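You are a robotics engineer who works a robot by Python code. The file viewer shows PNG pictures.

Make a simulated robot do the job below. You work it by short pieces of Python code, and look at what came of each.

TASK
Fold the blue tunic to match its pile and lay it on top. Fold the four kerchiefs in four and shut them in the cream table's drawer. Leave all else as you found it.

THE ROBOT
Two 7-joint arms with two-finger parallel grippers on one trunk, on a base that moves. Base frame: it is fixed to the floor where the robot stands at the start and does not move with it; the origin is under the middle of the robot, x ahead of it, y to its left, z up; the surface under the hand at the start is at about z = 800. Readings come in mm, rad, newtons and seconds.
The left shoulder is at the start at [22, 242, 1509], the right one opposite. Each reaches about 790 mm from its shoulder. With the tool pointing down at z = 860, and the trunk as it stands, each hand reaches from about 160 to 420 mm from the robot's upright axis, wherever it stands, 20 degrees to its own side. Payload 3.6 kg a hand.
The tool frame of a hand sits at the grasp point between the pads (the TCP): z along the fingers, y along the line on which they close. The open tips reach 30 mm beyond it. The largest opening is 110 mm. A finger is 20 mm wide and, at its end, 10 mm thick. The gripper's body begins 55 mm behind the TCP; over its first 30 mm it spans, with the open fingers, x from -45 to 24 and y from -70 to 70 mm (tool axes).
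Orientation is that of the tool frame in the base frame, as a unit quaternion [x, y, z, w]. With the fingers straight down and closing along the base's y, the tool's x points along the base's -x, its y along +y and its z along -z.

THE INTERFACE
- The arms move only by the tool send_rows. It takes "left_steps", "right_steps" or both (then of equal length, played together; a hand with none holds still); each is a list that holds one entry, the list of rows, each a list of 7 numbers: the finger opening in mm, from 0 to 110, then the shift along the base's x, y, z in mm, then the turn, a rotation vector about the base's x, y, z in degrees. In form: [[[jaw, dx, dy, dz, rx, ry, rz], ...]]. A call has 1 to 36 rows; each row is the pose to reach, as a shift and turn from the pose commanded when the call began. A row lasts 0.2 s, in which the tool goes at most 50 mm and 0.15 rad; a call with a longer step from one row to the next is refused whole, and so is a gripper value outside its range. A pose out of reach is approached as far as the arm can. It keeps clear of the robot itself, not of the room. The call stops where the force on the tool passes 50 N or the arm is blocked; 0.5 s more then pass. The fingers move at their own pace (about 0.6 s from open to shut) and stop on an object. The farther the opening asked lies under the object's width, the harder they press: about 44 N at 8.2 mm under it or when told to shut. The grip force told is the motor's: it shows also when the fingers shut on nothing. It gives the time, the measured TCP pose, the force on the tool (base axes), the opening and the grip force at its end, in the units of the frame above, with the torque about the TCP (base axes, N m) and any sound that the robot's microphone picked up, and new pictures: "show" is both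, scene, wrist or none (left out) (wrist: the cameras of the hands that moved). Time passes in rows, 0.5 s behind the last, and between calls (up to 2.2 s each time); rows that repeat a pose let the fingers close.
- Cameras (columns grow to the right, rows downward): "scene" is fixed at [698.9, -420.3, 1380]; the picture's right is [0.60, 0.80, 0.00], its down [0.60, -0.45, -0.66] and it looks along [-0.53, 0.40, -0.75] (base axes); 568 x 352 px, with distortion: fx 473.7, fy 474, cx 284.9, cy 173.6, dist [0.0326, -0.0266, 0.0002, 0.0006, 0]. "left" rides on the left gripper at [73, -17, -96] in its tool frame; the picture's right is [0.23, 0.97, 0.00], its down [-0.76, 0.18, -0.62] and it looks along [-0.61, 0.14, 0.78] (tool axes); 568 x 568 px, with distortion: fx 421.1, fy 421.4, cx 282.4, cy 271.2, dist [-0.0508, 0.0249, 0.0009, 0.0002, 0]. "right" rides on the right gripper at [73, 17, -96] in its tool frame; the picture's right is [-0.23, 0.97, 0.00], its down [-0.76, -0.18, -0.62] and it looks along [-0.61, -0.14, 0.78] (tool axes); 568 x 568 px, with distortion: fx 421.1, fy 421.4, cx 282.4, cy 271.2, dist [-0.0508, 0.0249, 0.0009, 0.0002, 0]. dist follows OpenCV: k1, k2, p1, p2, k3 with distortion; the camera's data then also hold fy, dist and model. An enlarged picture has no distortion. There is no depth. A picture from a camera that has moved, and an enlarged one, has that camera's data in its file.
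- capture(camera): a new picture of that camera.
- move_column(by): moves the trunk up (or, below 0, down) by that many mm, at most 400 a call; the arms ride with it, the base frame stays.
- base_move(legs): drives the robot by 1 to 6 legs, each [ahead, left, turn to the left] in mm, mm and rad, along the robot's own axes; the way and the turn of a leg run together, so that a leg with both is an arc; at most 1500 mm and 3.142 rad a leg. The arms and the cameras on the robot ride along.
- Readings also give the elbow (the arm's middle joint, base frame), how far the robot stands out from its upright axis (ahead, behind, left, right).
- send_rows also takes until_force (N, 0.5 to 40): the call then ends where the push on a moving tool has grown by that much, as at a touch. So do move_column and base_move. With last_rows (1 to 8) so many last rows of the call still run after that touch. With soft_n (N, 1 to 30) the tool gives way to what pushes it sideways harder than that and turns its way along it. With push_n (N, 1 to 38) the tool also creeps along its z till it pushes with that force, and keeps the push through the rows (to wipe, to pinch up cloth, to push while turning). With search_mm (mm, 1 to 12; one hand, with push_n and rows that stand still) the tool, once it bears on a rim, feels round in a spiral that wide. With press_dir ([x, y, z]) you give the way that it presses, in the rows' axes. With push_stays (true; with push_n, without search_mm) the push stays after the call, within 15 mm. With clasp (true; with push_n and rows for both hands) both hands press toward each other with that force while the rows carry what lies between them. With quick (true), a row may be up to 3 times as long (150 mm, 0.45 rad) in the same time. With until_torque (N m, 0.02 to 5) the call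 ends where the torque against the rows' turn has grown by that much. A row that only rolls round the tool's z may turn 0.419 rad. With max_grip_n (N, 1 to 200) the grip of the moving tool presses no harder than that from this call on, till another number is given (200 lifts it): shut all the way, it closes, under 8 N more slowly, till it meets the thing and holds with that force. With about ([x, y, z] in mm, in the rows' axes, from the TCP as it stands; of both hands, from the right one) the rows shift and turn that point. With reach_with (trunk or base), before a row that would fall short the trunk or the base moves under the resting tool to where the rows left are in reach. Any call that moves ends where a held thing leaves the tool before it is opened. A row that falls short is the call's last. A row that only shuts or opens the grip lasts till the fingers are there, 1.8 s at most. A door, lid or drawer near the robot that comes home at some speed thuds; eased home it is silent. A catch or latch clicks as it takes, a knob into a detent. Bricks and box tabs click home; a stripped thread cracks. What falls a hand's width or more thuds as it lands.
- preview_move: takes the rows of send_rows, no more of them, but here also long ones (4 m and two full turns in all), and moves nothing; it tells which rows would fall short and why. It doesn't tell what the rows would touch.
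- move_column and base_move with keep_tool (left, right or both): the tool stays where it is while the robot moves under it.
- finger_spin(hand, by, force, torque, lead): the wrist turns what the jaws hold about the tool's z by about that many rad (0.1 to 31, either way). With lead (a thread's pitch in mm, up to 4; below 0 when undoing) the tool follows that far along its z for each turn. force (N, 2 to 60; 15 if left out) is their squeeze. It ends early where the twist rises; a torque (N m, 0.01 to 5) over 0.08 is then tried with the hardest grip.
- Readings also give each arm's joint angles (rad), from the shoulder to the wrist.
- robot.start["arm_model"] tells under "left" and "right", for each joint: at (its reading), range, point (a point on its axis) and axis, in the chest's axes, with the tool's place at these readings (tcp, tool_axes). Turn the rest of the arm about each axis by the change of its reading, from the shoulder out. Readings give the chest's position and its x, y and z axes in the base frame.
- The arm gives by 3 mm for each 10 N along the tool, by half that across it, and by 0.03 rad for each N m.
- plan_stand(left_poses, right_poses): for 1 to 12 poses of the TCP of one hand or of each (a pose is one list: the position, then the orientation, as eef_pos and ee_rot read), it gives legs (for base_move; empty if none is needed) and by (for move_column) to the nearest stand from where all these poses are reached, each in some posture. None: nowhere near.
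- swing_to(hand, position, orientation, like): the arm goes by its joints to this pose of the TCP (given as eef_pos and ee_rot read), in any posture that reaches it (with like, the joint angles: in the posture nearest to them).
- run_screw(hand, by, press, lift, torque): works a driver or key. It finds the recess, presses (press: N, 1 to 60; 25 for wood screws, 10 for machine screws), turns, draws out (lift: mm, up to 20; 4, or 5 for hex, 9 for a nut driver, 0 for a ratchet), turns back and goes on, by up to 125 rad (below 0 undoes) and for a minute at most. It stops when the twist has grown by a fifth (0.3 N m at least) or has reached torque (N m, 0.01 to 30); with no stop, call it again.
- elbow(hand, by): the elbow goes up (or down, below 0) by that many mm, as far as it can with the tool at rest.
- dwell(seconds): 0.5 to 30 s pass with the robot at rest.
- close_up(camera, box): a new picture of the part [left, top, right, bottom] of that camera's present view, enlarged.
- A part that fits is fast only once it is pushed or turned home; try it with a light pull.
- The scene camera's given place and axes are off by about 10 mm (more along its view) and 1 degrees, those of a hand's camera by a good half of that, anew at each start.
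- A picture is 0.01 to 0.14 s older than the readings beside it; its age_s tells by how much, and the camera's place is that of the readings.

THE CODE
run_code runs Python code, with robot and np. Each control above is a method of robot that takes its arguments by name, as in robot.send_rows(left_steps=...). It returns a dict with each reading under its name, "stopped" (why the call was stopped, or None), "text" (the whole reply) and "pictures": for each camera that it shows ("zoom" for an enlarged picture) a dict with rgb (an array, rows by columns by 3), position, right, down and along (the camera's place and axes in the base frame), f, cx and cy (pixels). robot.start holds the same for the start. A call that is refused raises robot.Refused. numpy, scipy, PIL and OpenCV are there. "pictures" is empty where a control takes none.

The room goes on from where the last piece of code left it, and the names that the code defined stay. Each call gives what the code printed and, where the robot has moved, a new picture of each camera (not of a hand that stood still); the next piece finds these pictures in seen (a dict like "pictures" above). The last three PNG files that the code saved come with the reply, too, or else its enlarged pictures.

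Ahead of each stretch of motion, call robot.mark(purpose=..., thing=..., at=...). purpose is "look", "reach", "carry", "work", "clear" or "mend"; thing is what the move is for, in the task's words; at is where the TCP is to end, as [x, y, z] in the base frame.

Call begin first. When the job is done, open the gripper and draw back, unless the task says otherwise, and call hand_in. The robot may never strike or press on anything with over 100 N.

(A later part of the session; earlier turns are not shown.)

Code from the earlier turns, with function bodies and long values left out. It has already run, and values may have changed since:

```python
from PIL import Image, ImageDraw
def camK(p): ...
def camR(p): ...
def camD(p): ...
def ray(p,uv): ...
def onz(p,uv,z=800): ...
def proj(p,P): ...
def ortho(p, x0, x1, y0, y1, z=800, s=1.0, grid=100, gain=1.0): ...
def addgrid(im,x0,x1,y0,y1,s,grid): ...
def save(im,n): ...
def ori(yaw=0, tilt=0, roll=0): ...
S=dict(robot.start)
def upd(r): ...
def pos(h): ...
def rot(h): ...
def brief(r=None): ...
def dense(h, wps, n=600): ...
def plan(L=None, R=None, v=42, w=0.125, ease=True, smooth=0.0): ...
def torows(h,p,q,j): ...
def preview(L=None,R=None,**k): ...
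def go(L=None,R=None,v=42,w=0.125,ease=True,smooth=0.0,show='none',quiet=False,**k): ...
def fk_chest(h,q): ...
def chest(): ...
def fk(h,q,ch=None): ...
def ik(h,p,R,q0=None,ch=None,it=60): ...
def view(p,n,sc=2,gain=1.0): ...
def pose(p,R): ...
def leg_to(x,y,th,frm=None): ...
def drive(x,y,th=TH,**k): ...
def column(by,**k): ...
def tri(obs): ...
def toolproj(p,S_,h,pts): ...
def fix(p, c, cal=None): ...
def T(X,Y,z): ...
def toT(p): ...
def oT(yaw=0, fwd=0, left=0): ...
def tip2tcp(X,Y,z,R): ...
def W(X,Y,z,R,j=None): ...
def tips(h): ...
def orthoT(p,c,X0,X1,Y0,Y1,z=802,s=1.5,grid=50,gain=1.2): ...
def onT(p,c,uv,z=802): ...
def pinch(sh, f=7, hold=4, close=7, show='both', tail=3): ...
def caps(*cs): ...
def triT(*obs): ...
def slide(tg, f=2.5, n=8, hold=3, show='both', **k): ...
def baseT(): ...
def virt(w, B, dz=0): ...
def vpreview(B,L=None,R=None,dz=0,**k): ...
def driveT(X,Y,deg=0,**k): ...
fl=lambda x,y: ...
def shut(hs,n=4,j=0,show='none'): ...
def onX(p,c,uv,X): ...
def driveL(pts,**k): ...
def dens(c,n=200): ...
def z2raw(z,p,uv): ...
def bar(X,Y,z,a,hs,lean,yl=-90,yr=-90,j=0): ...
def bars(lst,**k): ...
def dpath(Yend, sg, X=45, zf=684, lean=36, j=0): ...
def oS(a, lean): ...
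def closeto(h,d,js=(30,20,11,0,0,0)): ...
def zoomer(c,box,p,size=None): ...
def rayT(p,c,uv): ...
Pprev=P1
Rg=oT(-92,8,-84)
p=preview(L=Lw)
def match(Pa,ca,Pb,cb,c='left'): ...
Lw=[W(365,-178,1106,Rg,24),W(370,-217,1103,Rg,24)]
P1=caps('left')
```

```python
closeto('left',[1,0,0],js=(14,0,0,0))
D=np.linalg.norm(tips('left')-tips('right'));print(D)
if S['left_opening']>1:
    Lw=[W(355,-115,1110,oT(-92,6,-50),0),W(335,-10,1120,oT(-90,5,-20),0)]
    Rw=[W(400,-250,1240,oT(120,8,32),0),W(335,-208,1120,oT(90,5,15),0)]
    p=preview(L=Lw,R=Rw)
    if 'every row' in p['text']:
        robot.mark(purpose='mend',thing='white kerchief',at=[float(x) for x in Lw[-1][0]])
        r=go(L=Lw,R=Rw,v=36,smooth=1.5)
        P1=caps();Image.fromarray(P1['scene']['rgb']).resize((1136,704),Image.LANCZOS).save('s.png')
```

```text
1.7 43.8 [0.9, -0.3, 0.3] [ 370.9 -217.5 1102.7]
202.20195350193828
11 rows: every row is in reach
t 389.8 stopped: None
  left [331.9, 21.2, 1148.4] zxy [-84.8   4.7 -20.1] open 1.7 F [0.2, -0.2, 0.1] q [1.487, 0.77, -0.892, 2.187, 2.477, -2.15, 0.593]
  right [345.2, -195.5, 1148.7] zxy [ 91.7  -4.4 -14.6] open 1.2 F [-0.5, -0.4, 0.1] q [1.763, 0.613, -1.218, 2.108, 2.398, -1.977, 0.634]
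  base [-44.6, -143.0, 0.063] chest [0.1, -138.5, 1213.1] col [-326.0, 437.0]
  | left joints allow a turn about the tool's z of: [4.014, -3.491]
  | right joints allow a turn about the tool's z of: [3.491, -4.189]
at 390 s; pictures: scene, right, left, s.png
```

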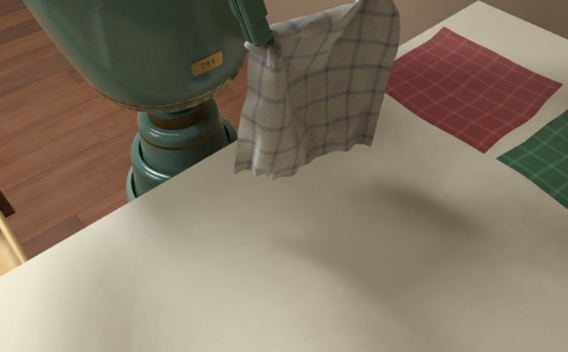

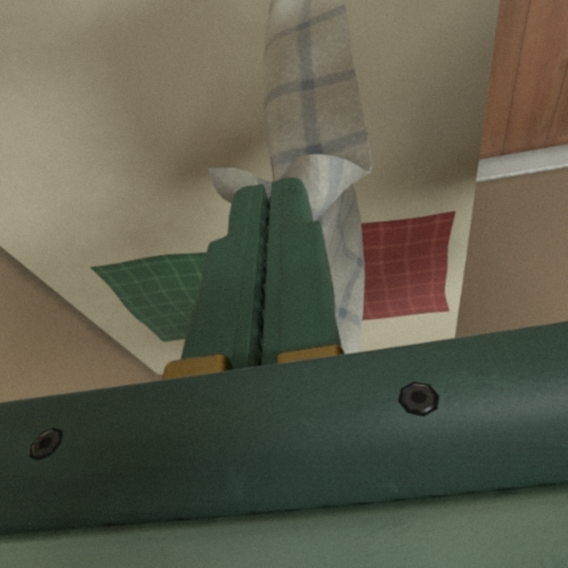

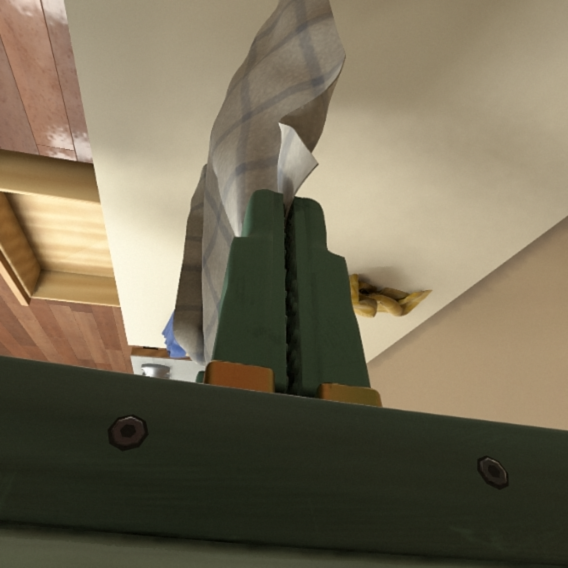

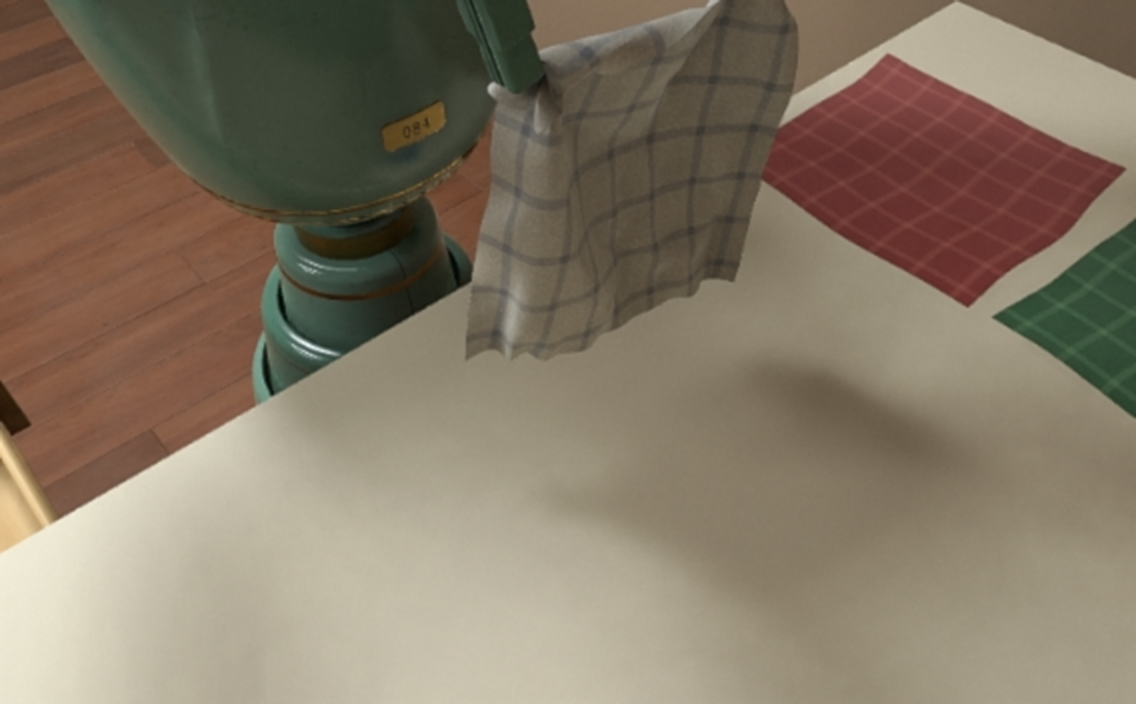

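```python
Lw=[W(275,-2,1075,oT(-90,0,-14),0),W(370,0,985,oT(-90,-6,-10),0),W(450,0,890,oT(-90,-10,-5),0),W(495,0,830,oT(-90,-14,0),0),W(515,0,809,oT(-90,-16,0),0)]
Rw=[W(270,-212,1075,oT(90,0,12),0),W(362,-214,985,oT(90,-3,8),0),W(440,-215,890,oT(90,-3,4),0),W(485,-215,830,oT(90,-2,0),0),W(503,-215,809,oT(90,0,0),0)]
p=preview(L=Lw,R=Rw)
if 'every row' in p['text']:
    r=go(L=Lw,R=Rw,v=30,smooth=1)
    P1=caps();Image.fromarray(orthoT(P1['scene'],'scene',170,620,-330,120,s=2.2)).save('o.png')
    print(tips('left'),tips('right'))
```

```text
12 rows: every row is in reach
t 395.8 stopped: None
  left [520.7, 31.8, 838.6] zxy [-86.7 -15.8   0.5] open 1.7 F [0.1, -0.3, 1.7] q [1.316, -0.098, -0.976, 0.204, 1.576, -1.932, -0.686]
  right [514.1, -185.1, 839.3] zxy [94.  -0.1 -0.1] open 1.2 F [-0.7, -0.8, 0.0] q [1.206, 0.192, -1.306, 1.063, 1.625, -1.773, -0.195]
  base [-44.6, -142.9, 0.063] chest [0.2, -138.8, 1213.1] col [-326.0, 437.0]
  | left joints allow a turn about the tool's z of: [0.0, 0.0]
  | right joints allow a turn about the tool's z of: [3.142, -2.793]
[513.5   1.2 809.7] [ 502.3 -215.2  809.3]
at 396 s; pictures: scene, right, left, o.png
```

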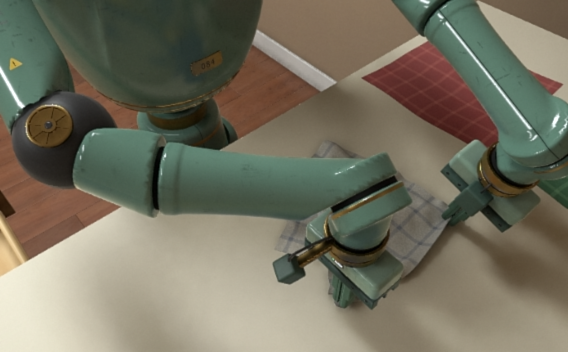

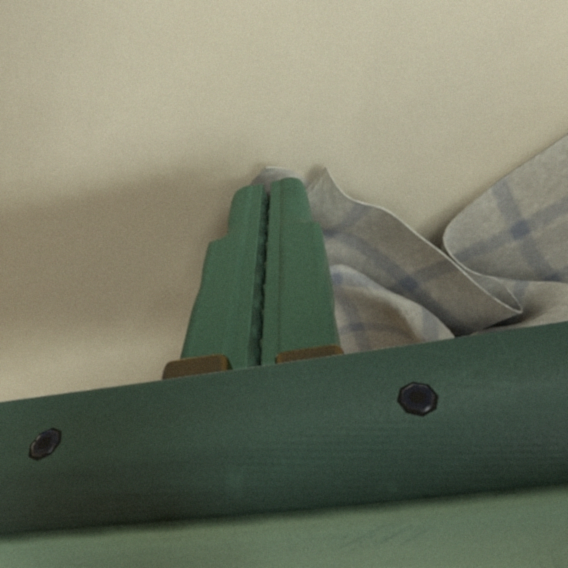

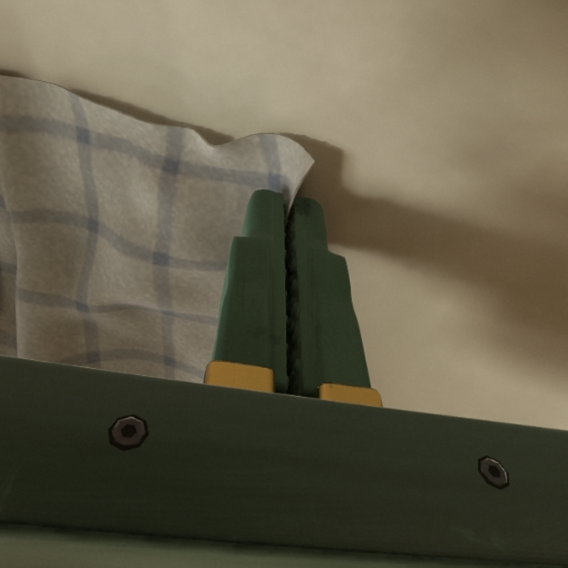

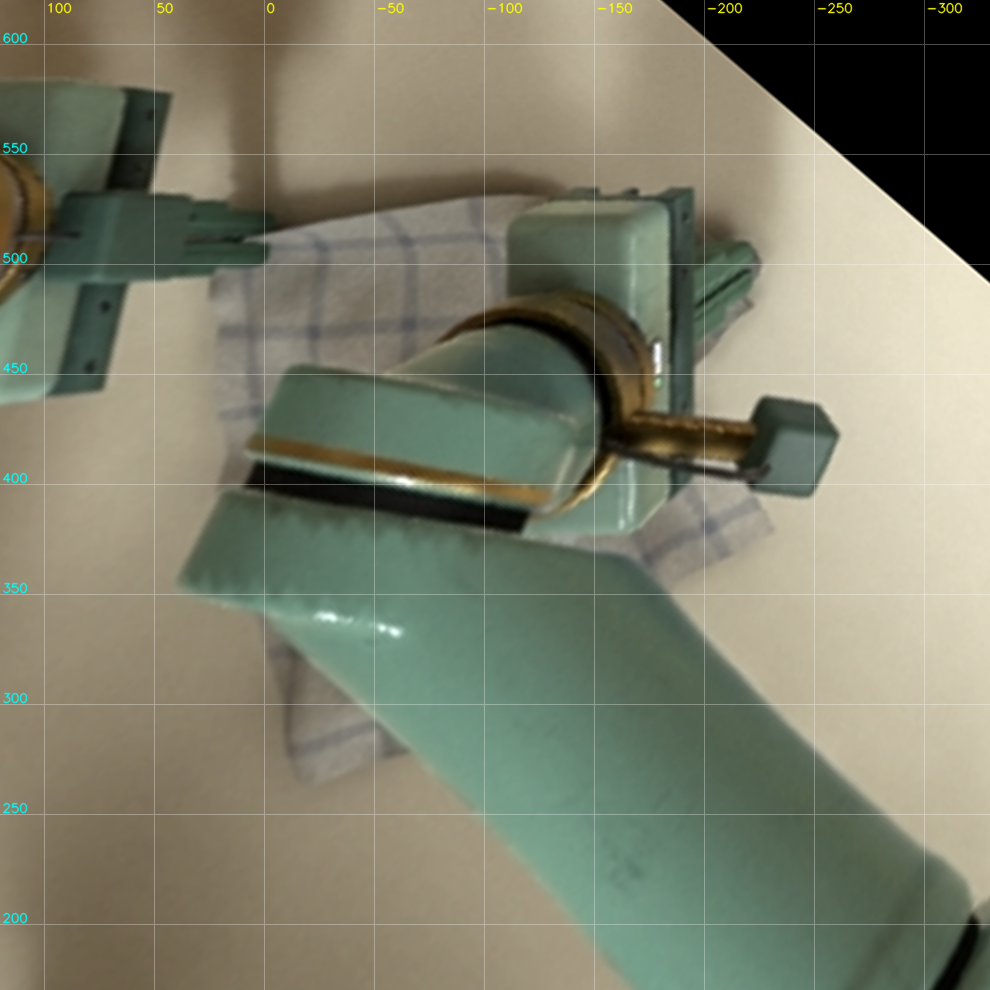

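```python
Lw=[W(470,0,930,oT(-90,0,-5),0),W(400,0,1075,oT(-90,10,-12),0)]
Rw=[W(465,-216,930,oT(90,0,5),0),W(396,-217,1075,oT(90,10,12),0)]
L2=[W(110,0,845,oT(-90,0,-4),0)];R2=[W(106,-219,845,oT(90,0,4),0)]
p=preview(L=Lw,R=Rw);p2=vpreview((-343,-140,0),L=L2,R=R2)
if 'every row' in p['text'] and 'every row' in p2['text']:
    robot.mark(purpose='mend',thing='white kerchief',at=[float(x) for x in T(505,0,840)])
    go(L=Lw,R=Rw,v=40,smooth=1,quiet=True)
    driveT(-343,-140,0)
    print(tips('left'),tips('right'))
    go(L=L2,R=R2,v=42,quiet=True)
    P1=caps()
```

```text
9 rows: every row is in reach
5 rows: every row is in reach
t 400.3 stopped: None
  left [109.1, 9.2, 1102.1] zxy [-84.7   9.4 -12.5] open 1.7 F [0.4, 0.0, -0.1] q [1.389, 0.661, -0.93, 2.032, 2.274, -2.297, 0.527]
  right [116.8, -218.0, 1102.8] zxy [ 90.8  -9.7 -12.3] open 1.2 F [-0.3, -0.8, 0.4] q [1.625, 0.59, -1.229, 2.007, 2.166, -2.004, 0.511]
  base [-334.3, -156.6, 0.068] chest [-286.0, -155.8, 1212.1] col [-326.0, 438.0]
[ 114.4   -3.6 1073.2] [ 108.9 -218.4 1073.9]
at 403 s; pictures: scene, right, left
```

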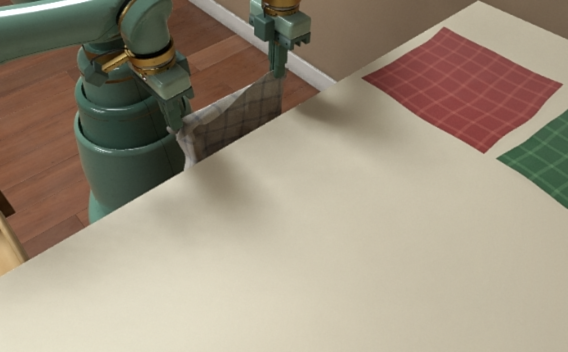

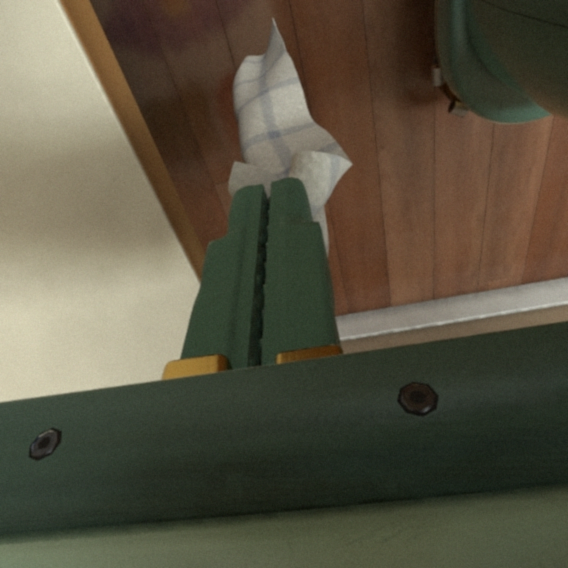

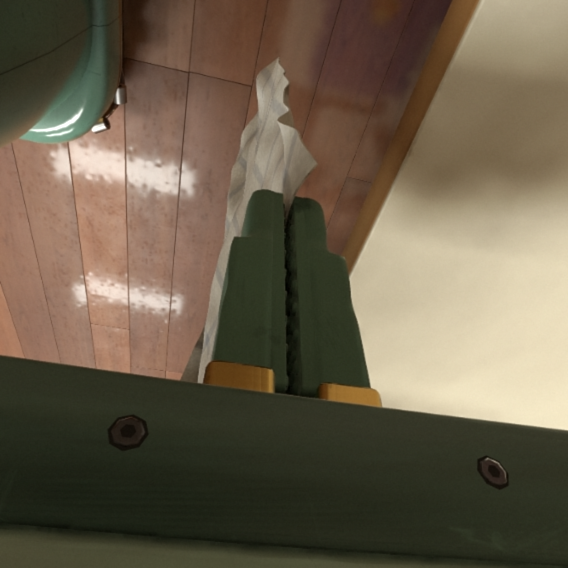

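```python
driveT(-40,-140,0)
Lw=[W(470,0,825,oT(-90,-12,0),0),W(505,0,809,oT(-90,-20,0),0)]
Rw=[W(465,-220,825,oT(90,0,0),0),W(497,-220,809,oT(90,0,0),0)]
p=preview(L=Lw,R=Rw)
if 'every row' in p['text']:
    r=go(L=Lw,R=Rw,v=30,smooth=.6)
    P1=caps();Image.fromarray(orthoT(P1['scene'],'scene',170,620,-330,120,s=2.2)).save('o.png')
    print(tips('left'),tips('right'))
```

```text
t 407.5 stopped: None
  left [409.7, 18.7, 876.1] zxy [-86.9   0.3  -4.1] open 1.7 F [0.2, -0.1, 0.1] q [0.869, 0.511, -0.942, 1.796, 1.709, -2.192, 0.175]
  right [418.0, -204.9, 875.6] zxy [93.3 -0.  -3.8] open 1.2 F [0.1, -0.5, 0.0] q [1.176, 0.468, -1.367, 1.735, 1.724, -1.866, 0.232]
  base [-34.3, -145.7, 0.051] chest [12.7, -143.2, 1212.3] col [-326.0, 437.0]
4 rows: every row is in reach
t 409.0 stopped: None
  left [514.0, 31.2, 837.8] zxy [-86.5 -19.9   0.1] open 1.7 F [0.0, -0.2, 0.7] q [1.22, 0.031, -0.935, 0.496, 1.698, -2.155, -0.445]
  right [508.4, -189.7, 839.4] zxy [93.4  0.   0. ] open 1.2 F [-0.3, -0.8, 0.7] q [1.199, 0.22, -1.328, 1.162, 1.637, -1.792, -0.113]
  base [-34.5, -145.7, 0.051] chest [11.8, -143.0, 1212.5] col [-326.0, 437.0]
  | left joints allow a turn about the tool's z of: [2.443, -3.491]
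  | right joints allow a turn about the tool's z of: [3.142, -2.793]
[504.7   0.7 809.6] [ 496.3 -219.5  809.4]
at 409 s; pictures: scene, right, left, o.png
```

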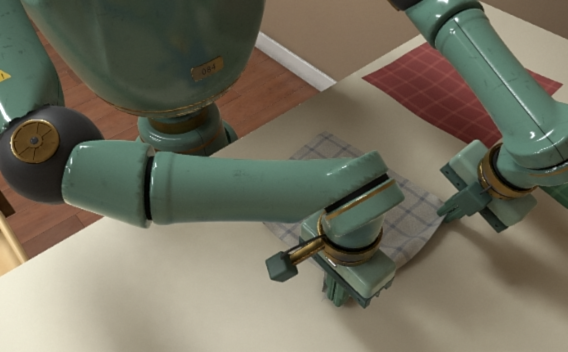

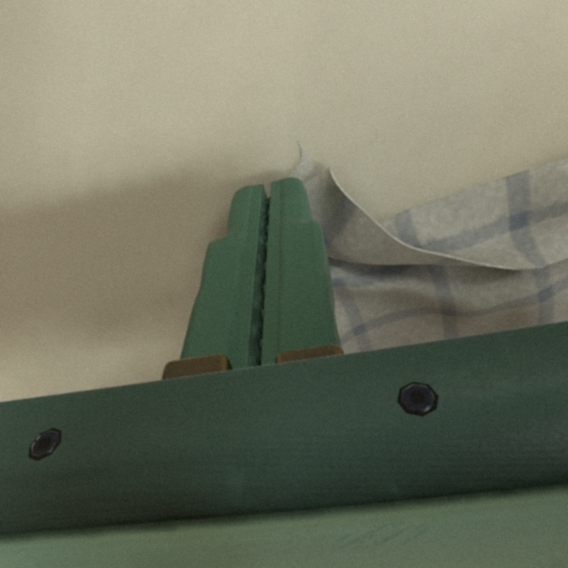

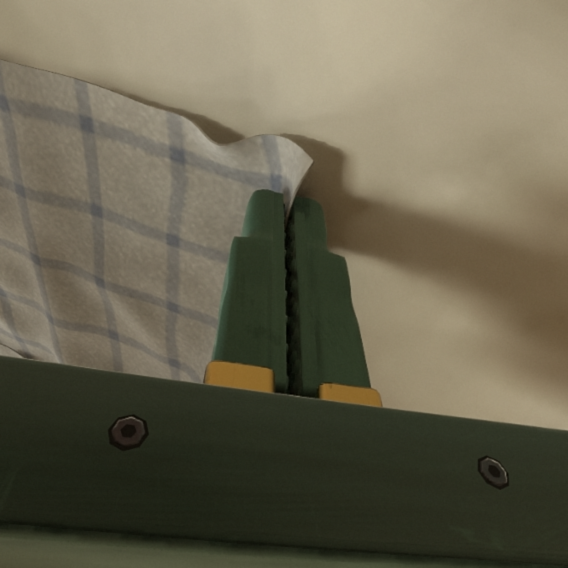

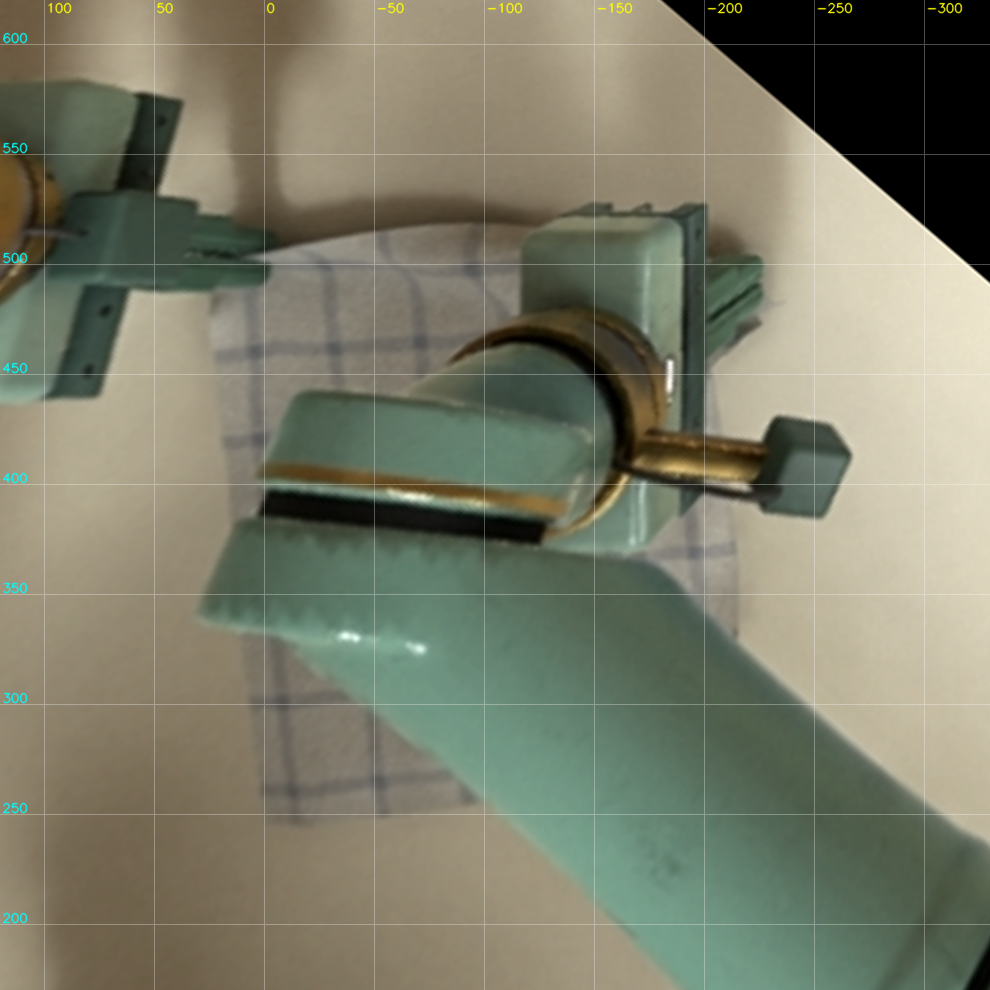

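```python
r=slide({'right':(22,0,0,48)},f=3,n=5,hold=3,show='none')
Rw=[W(516,-222,850,oT(90),46),W(400,-255,930,oT(90,0,0),40)]
r=go(R=Rw,v=36,smooth=.6,quiet=True)
P1=caps()
Image.fromarray(orthoT(P1['right'],'right',170,620,-330,120,s=2.2)).save('o2.png')
Image.fromarray(orthoT(P1['scene'],'scene',170,620,-330,120,s=2.2)).save('o.png')
```

```text
t 411.0 stopped: None
  left [513.7, 30.8, 837.7] zxy [-86.4 -19.8   0.1] open 1.7 F [0.7, 0.2, 1.6] q [1.215, 0.038, -0.934, 0.513, 1.702, -2.162, -0.435]
  right [530.5, -189.0, 835.7] zxy [93.4  0.3 -0.2] open 48.4 F [-0.5, -0.7, 0.3] q [1.215, 0.154, -1.304, 0.995, 1.623, -1.759, -0.229]
  base [-34.5, -145.7, 0.051] chest [12.1, -143.1, 1212.5] col [-326.0, 437.0]
  | right joints allow a turn about the tool's z of: [3.142, -2.793]
  tips [[518.2, -220.0, 805.7]]
at 413 s; pictures: scene, right, o2.png, o.png
```

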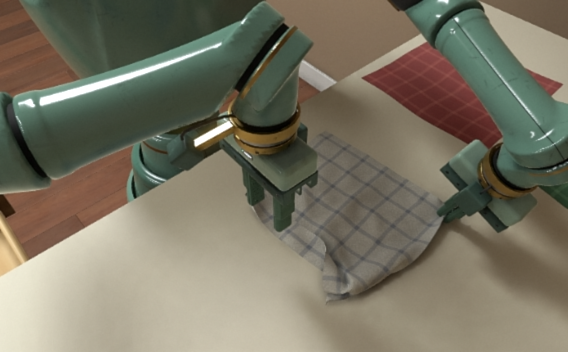

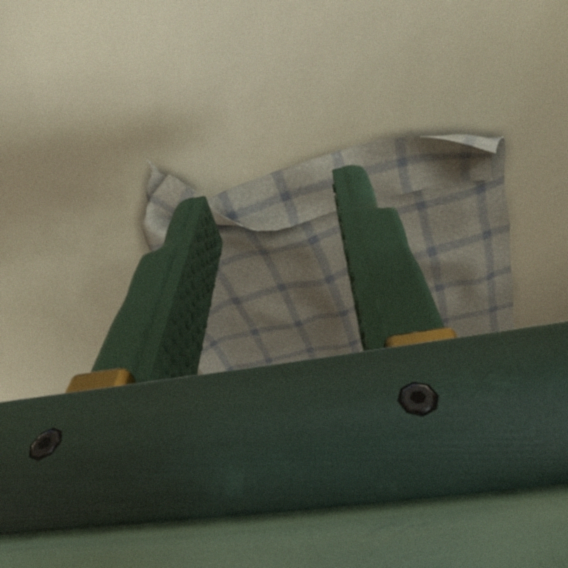

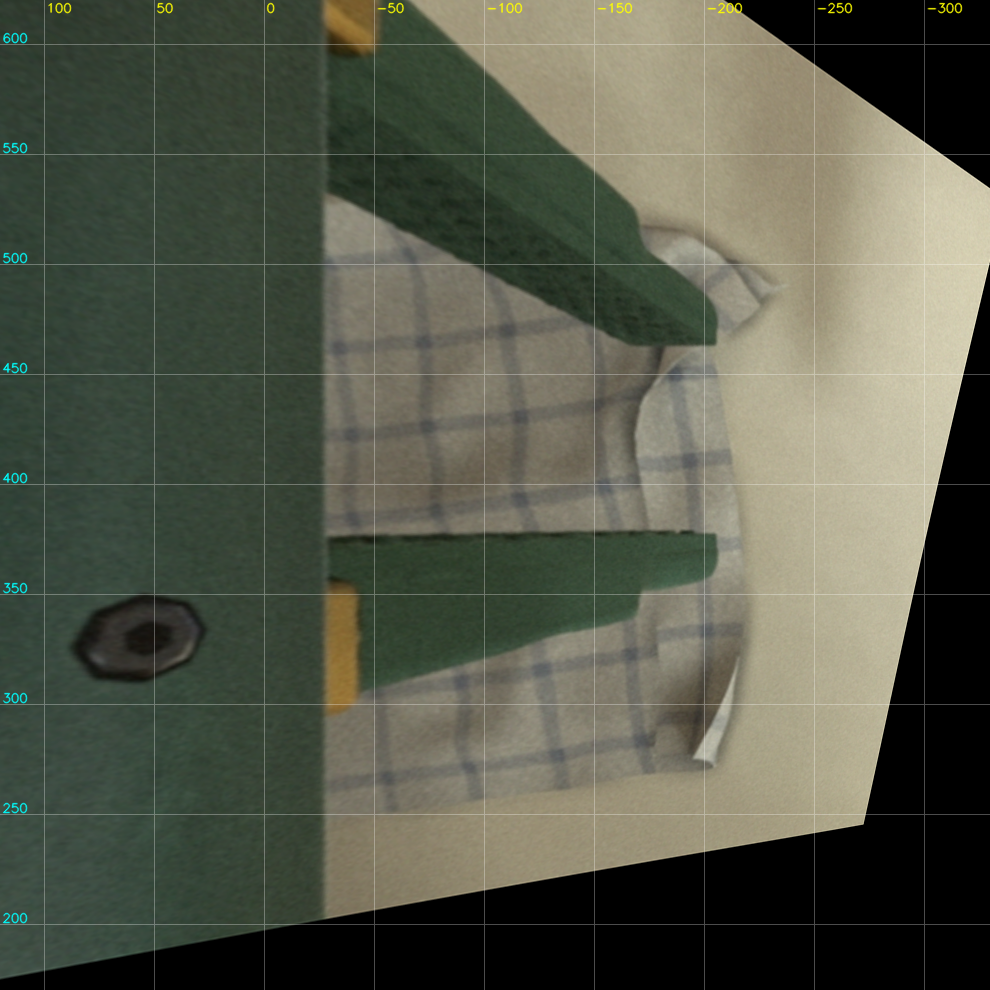

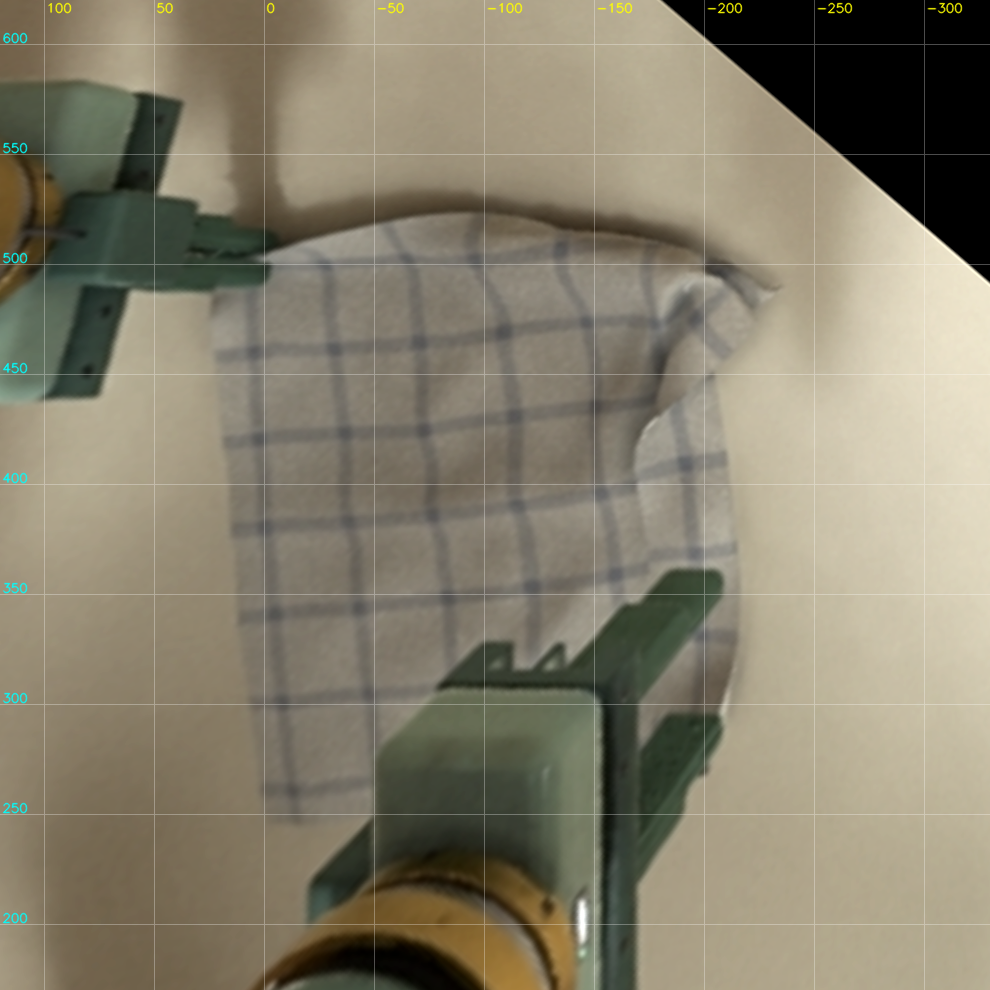

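```python
shut(['left'],n=2,j=12)
Lw=[W(535,0,808,oT(-90,-8,0),14),W(530,-5,840,oT(-90,-3,0),30),W(400,-55,860,oT(-88),100),W(385,-62,811,oT(-86),100)]
Rw=[W(392,-240,900,oT(92),60),W(385,-225,880,oT(93),80),W(378,-210,855,oT(94),100),W(375,-206,811,oT(94.5),100)]
p=preview(L=Lw,R=Rw)
if 'every row' in p['text']:
    robot.mark(purpose='mend',thing='white kerchief',at=[float(x) for x in Rw[-1][0]])
    go(L=Lw,R=Rw,v=32,smooth=.4,quiet=True)
    r=slide({'left':(0,0,0,None),'right':(5,-46,0,None)},f=3.5,n=6,hold=4)
    P1=caps();Image.fromarray(orthoT(P1['scene'],'scene',170,620,-330,120,s=2.2)).save('o.png')
```

```text
open [12.2] grip [0.0] None
9 rows: every row is in reach
t 418.6 stopped: None
  left [388.3, -39.1, 832.6] zxy [-83.    0.2   0.1] open 99.8 F [0.4, -0.7, 3.8] q [0.878, 0.375, -1.129, 1.719, 1.566, -2.135, 0.346]
  right [394.0, -228.3, 832.9] zxy [97.7  0.1 -0.1] open 99.5 F [-0.5, 1.0, 2.8] q [1.107, 0.511, -1.431, 1.772, 1.62, -1.833, 0.166]
  base [-34.5, -145.7, 0.051] chest [11.8, -143.0, 1211.6] col [-326.0, 437.0]
  | left joints allow a turn about the tool's z of: [3.316, -2.618]
  | right joints allow a turn about the tool's z of: [2.793, -3.142]
  tips [[385.4, -62.0, 802.6], [379.7, -251.2, 802.9]]
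at 419 s; pictures: scene, right, left, o.png
```

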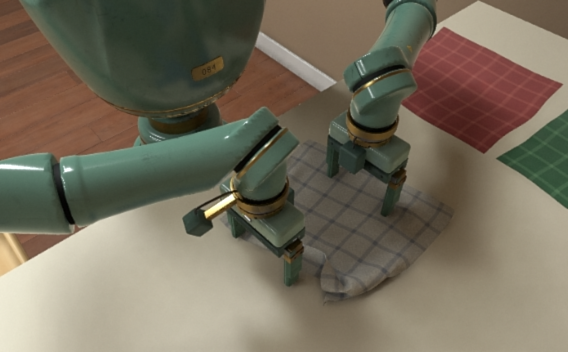

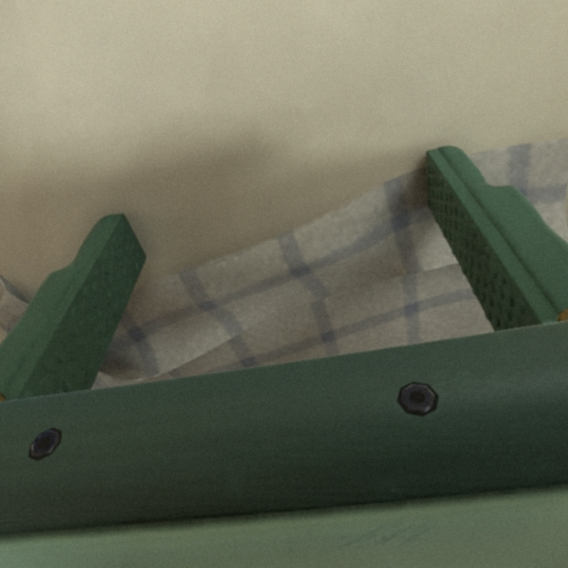

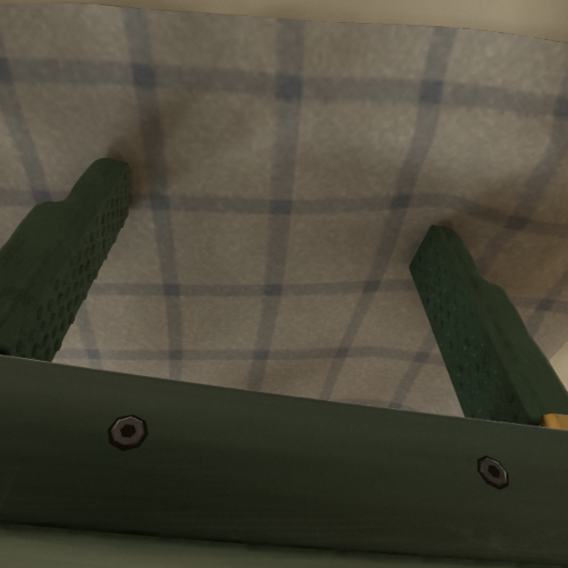

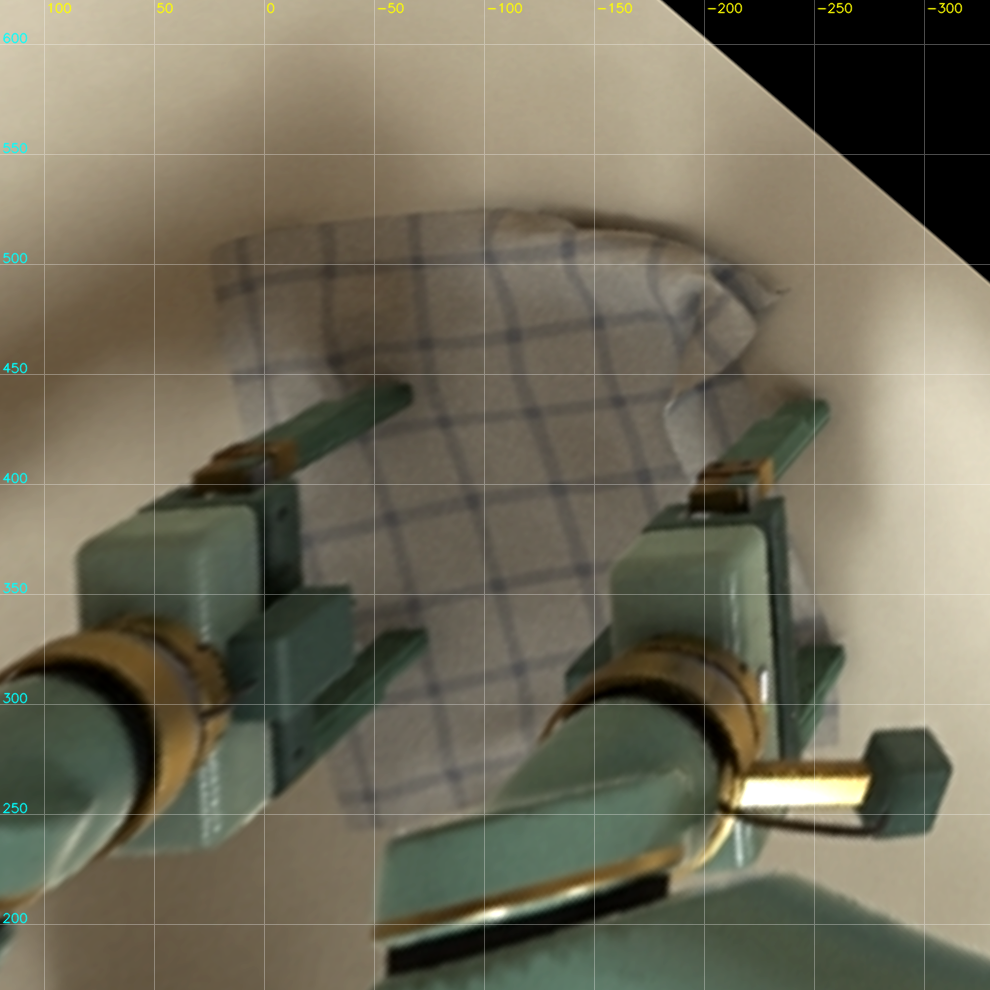

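```python
r=slide({'left':(0,0,0,None),'right':(9,-38,0,None)},f=9,n=6,hold=4)
P1=caps();Image.fromarray(orthoT(P1['scene'],'scene',170,620,-330,120,s=2.2)).save('o.png')
```

```text
t 421.3 stopped: None
  left [388.2, -39.1, 832.4] zxy [-83.    0.4   0.1] open 99.8 F [1.1, -0.3, 11.0] q [0.878, 0.374, -1.129, 1.717, 1.56, -2.131, 0.342]
  right [404.8, -263.4, 831.9] zxy [97.9 -0.3 -0.3] open 99.5 F [-0.6, 6.0, 8.8] q [1.094, 0.602, -1.403, 1.782, 1.611, -1.792, 0.063]
  base [-34.5, -145.7, 0.051] chest [11.1, -142.4, 1211.9] col [-326.0, 437.0]
  | left joints allow a turn about the tool's z of: [3.316, -2.618]
  | right joints allow a turn about the tool's z of: [2.967, -2.967]
  tips [[385.4, -62.0, 802.4], [388.6, -286.8, 801.9]]
at 421 s; pictures: scene, right, o.png
```

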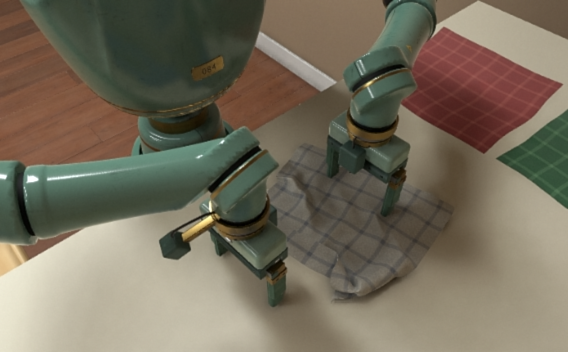

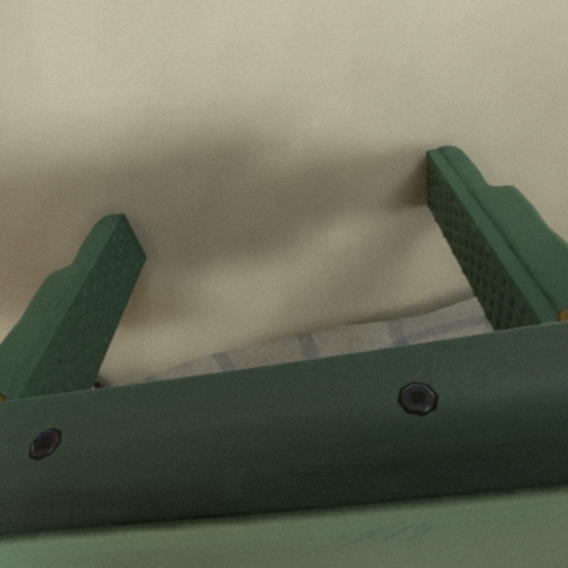

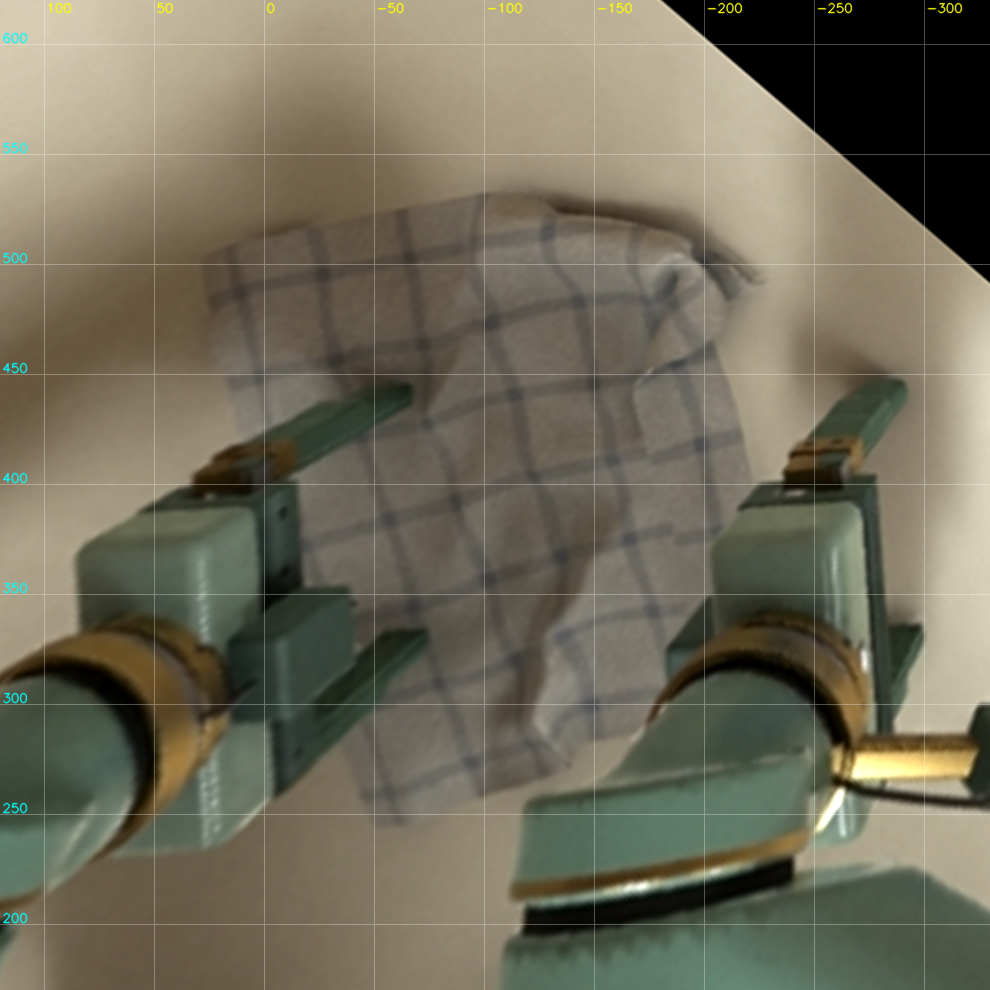

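```python
r=go(R=[W(388,-285,850,oT(95),80),W(395,-245,895,oT(100,0,0),50)],v=34,smooth=.5,quiet=True)
P1=caps()
view(P1['right'],'r.png',2,1.5)
z,sz=zoomer('scene',[230,160,420,310],P1['scene']);Image.fromarray(np.clip(z['rgb']*1.6,0,255).astype(np.uint8)).resize((1136,704),Image.LANCZOS).save('z.png')
```

```text
at 423 s; pictures: scene, right, r.png, z.png
```

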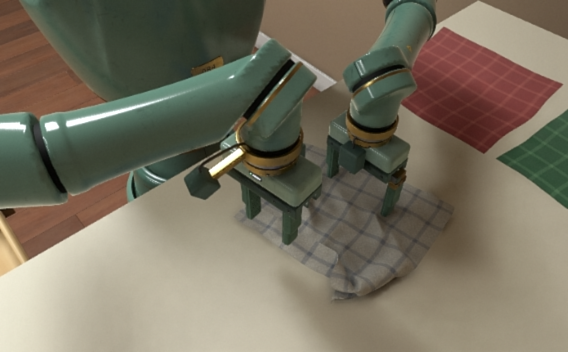

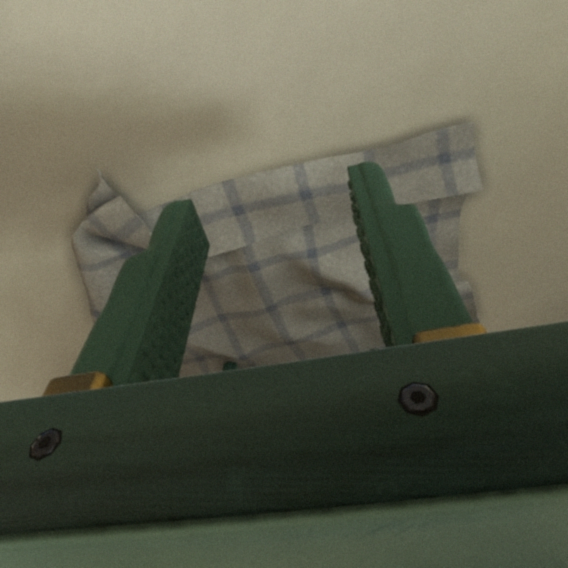

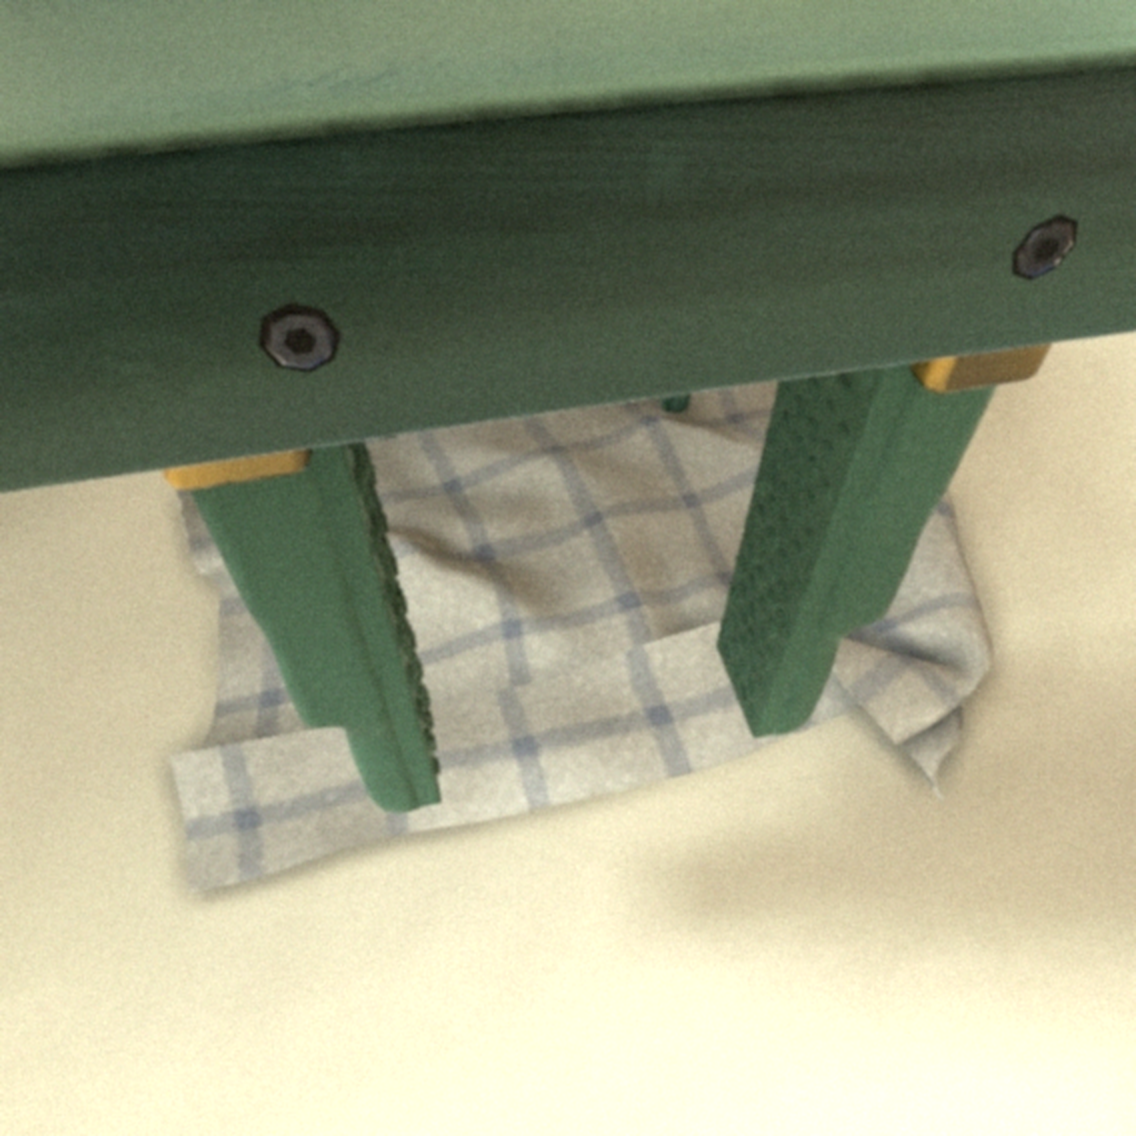

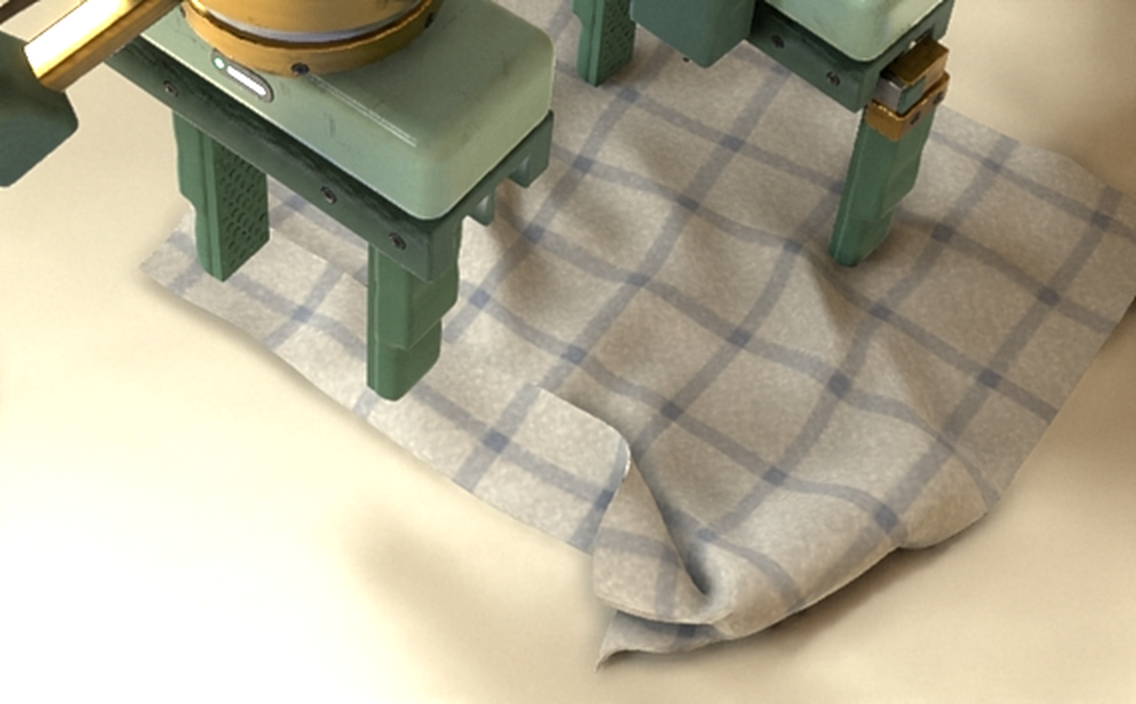

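```python
Image.fromarray(np.hstack([orthoT(P1[c],c,240,560,-300,-90,s=2.8,gain=1.5) for c in('scene','right')])).save('o.png')
```

```text
at 423 s; pictures: o.png
```

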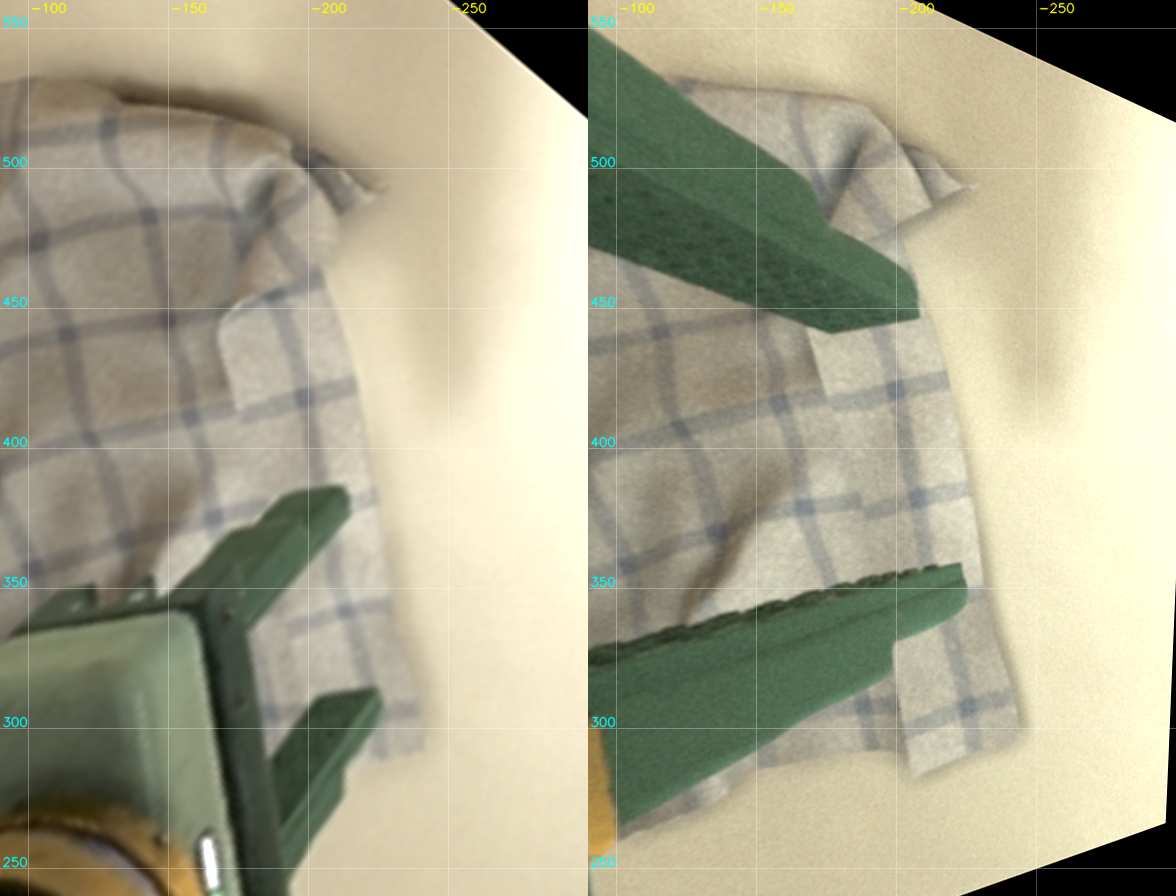

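```python
Rp=oT(125)
ws=[W(450,-165,850,Rp,0),W(452,-160,806,Rp,0),W(440,-198,805.5,Rp,0),W(400,-214,805.5,Rp,0),W(345,-228,805.5,Rp,0),W(305,-240,805.5,Rp,0),W(300,-275,805.5,Rp,0)]
p=preview(R=ws)
if 'every row' in p['text']:
    robot.mark(purpose='mend',thing='white kerchief',at=[float(x) for x in ws[-1][0]])
    go(R=ws[:2],v=30,quiet=True)
    r=go(R=ws[2:],v=18,smooth=.4)
    P1=caps()
    z,sz=zoomer('scene',[200,160,420,310],P1['scene']);Image.fromarray(np.clip(z['rgb']*1.6,0,255).astype(np.uint8)).resize((1136,704),Image.LANCZOS).save('z.png')
```

```text
11 rows: every row is in reach
t 428.2 stopped: None
  left [388.3, -39.2, 832.4] zxy [-83.    0.4   0.1] open 99.8 F [0.3, 0.4, 11.0] q [0.874, 0.374, -1.129, 1.716, 1.557, -2.129, 0.339]
  right [315.3, -257.4, 835.0] zxy [128.    0.1   0.1] open 0.0 F [-0.6, -0.4, 0.6] q [1.026, 0.66, -1.478, 2.089, 1.557, -1.881, -0.168]
  base [-34.5, -145.7, 0.051] chest [11.3, -143.3, 1212.9] col [-326.0, 437.0]
  | right joints allow a turn about the tool's z of: [3.142, -2.793]
at 428 s; pictures: scene, right, z.png
```

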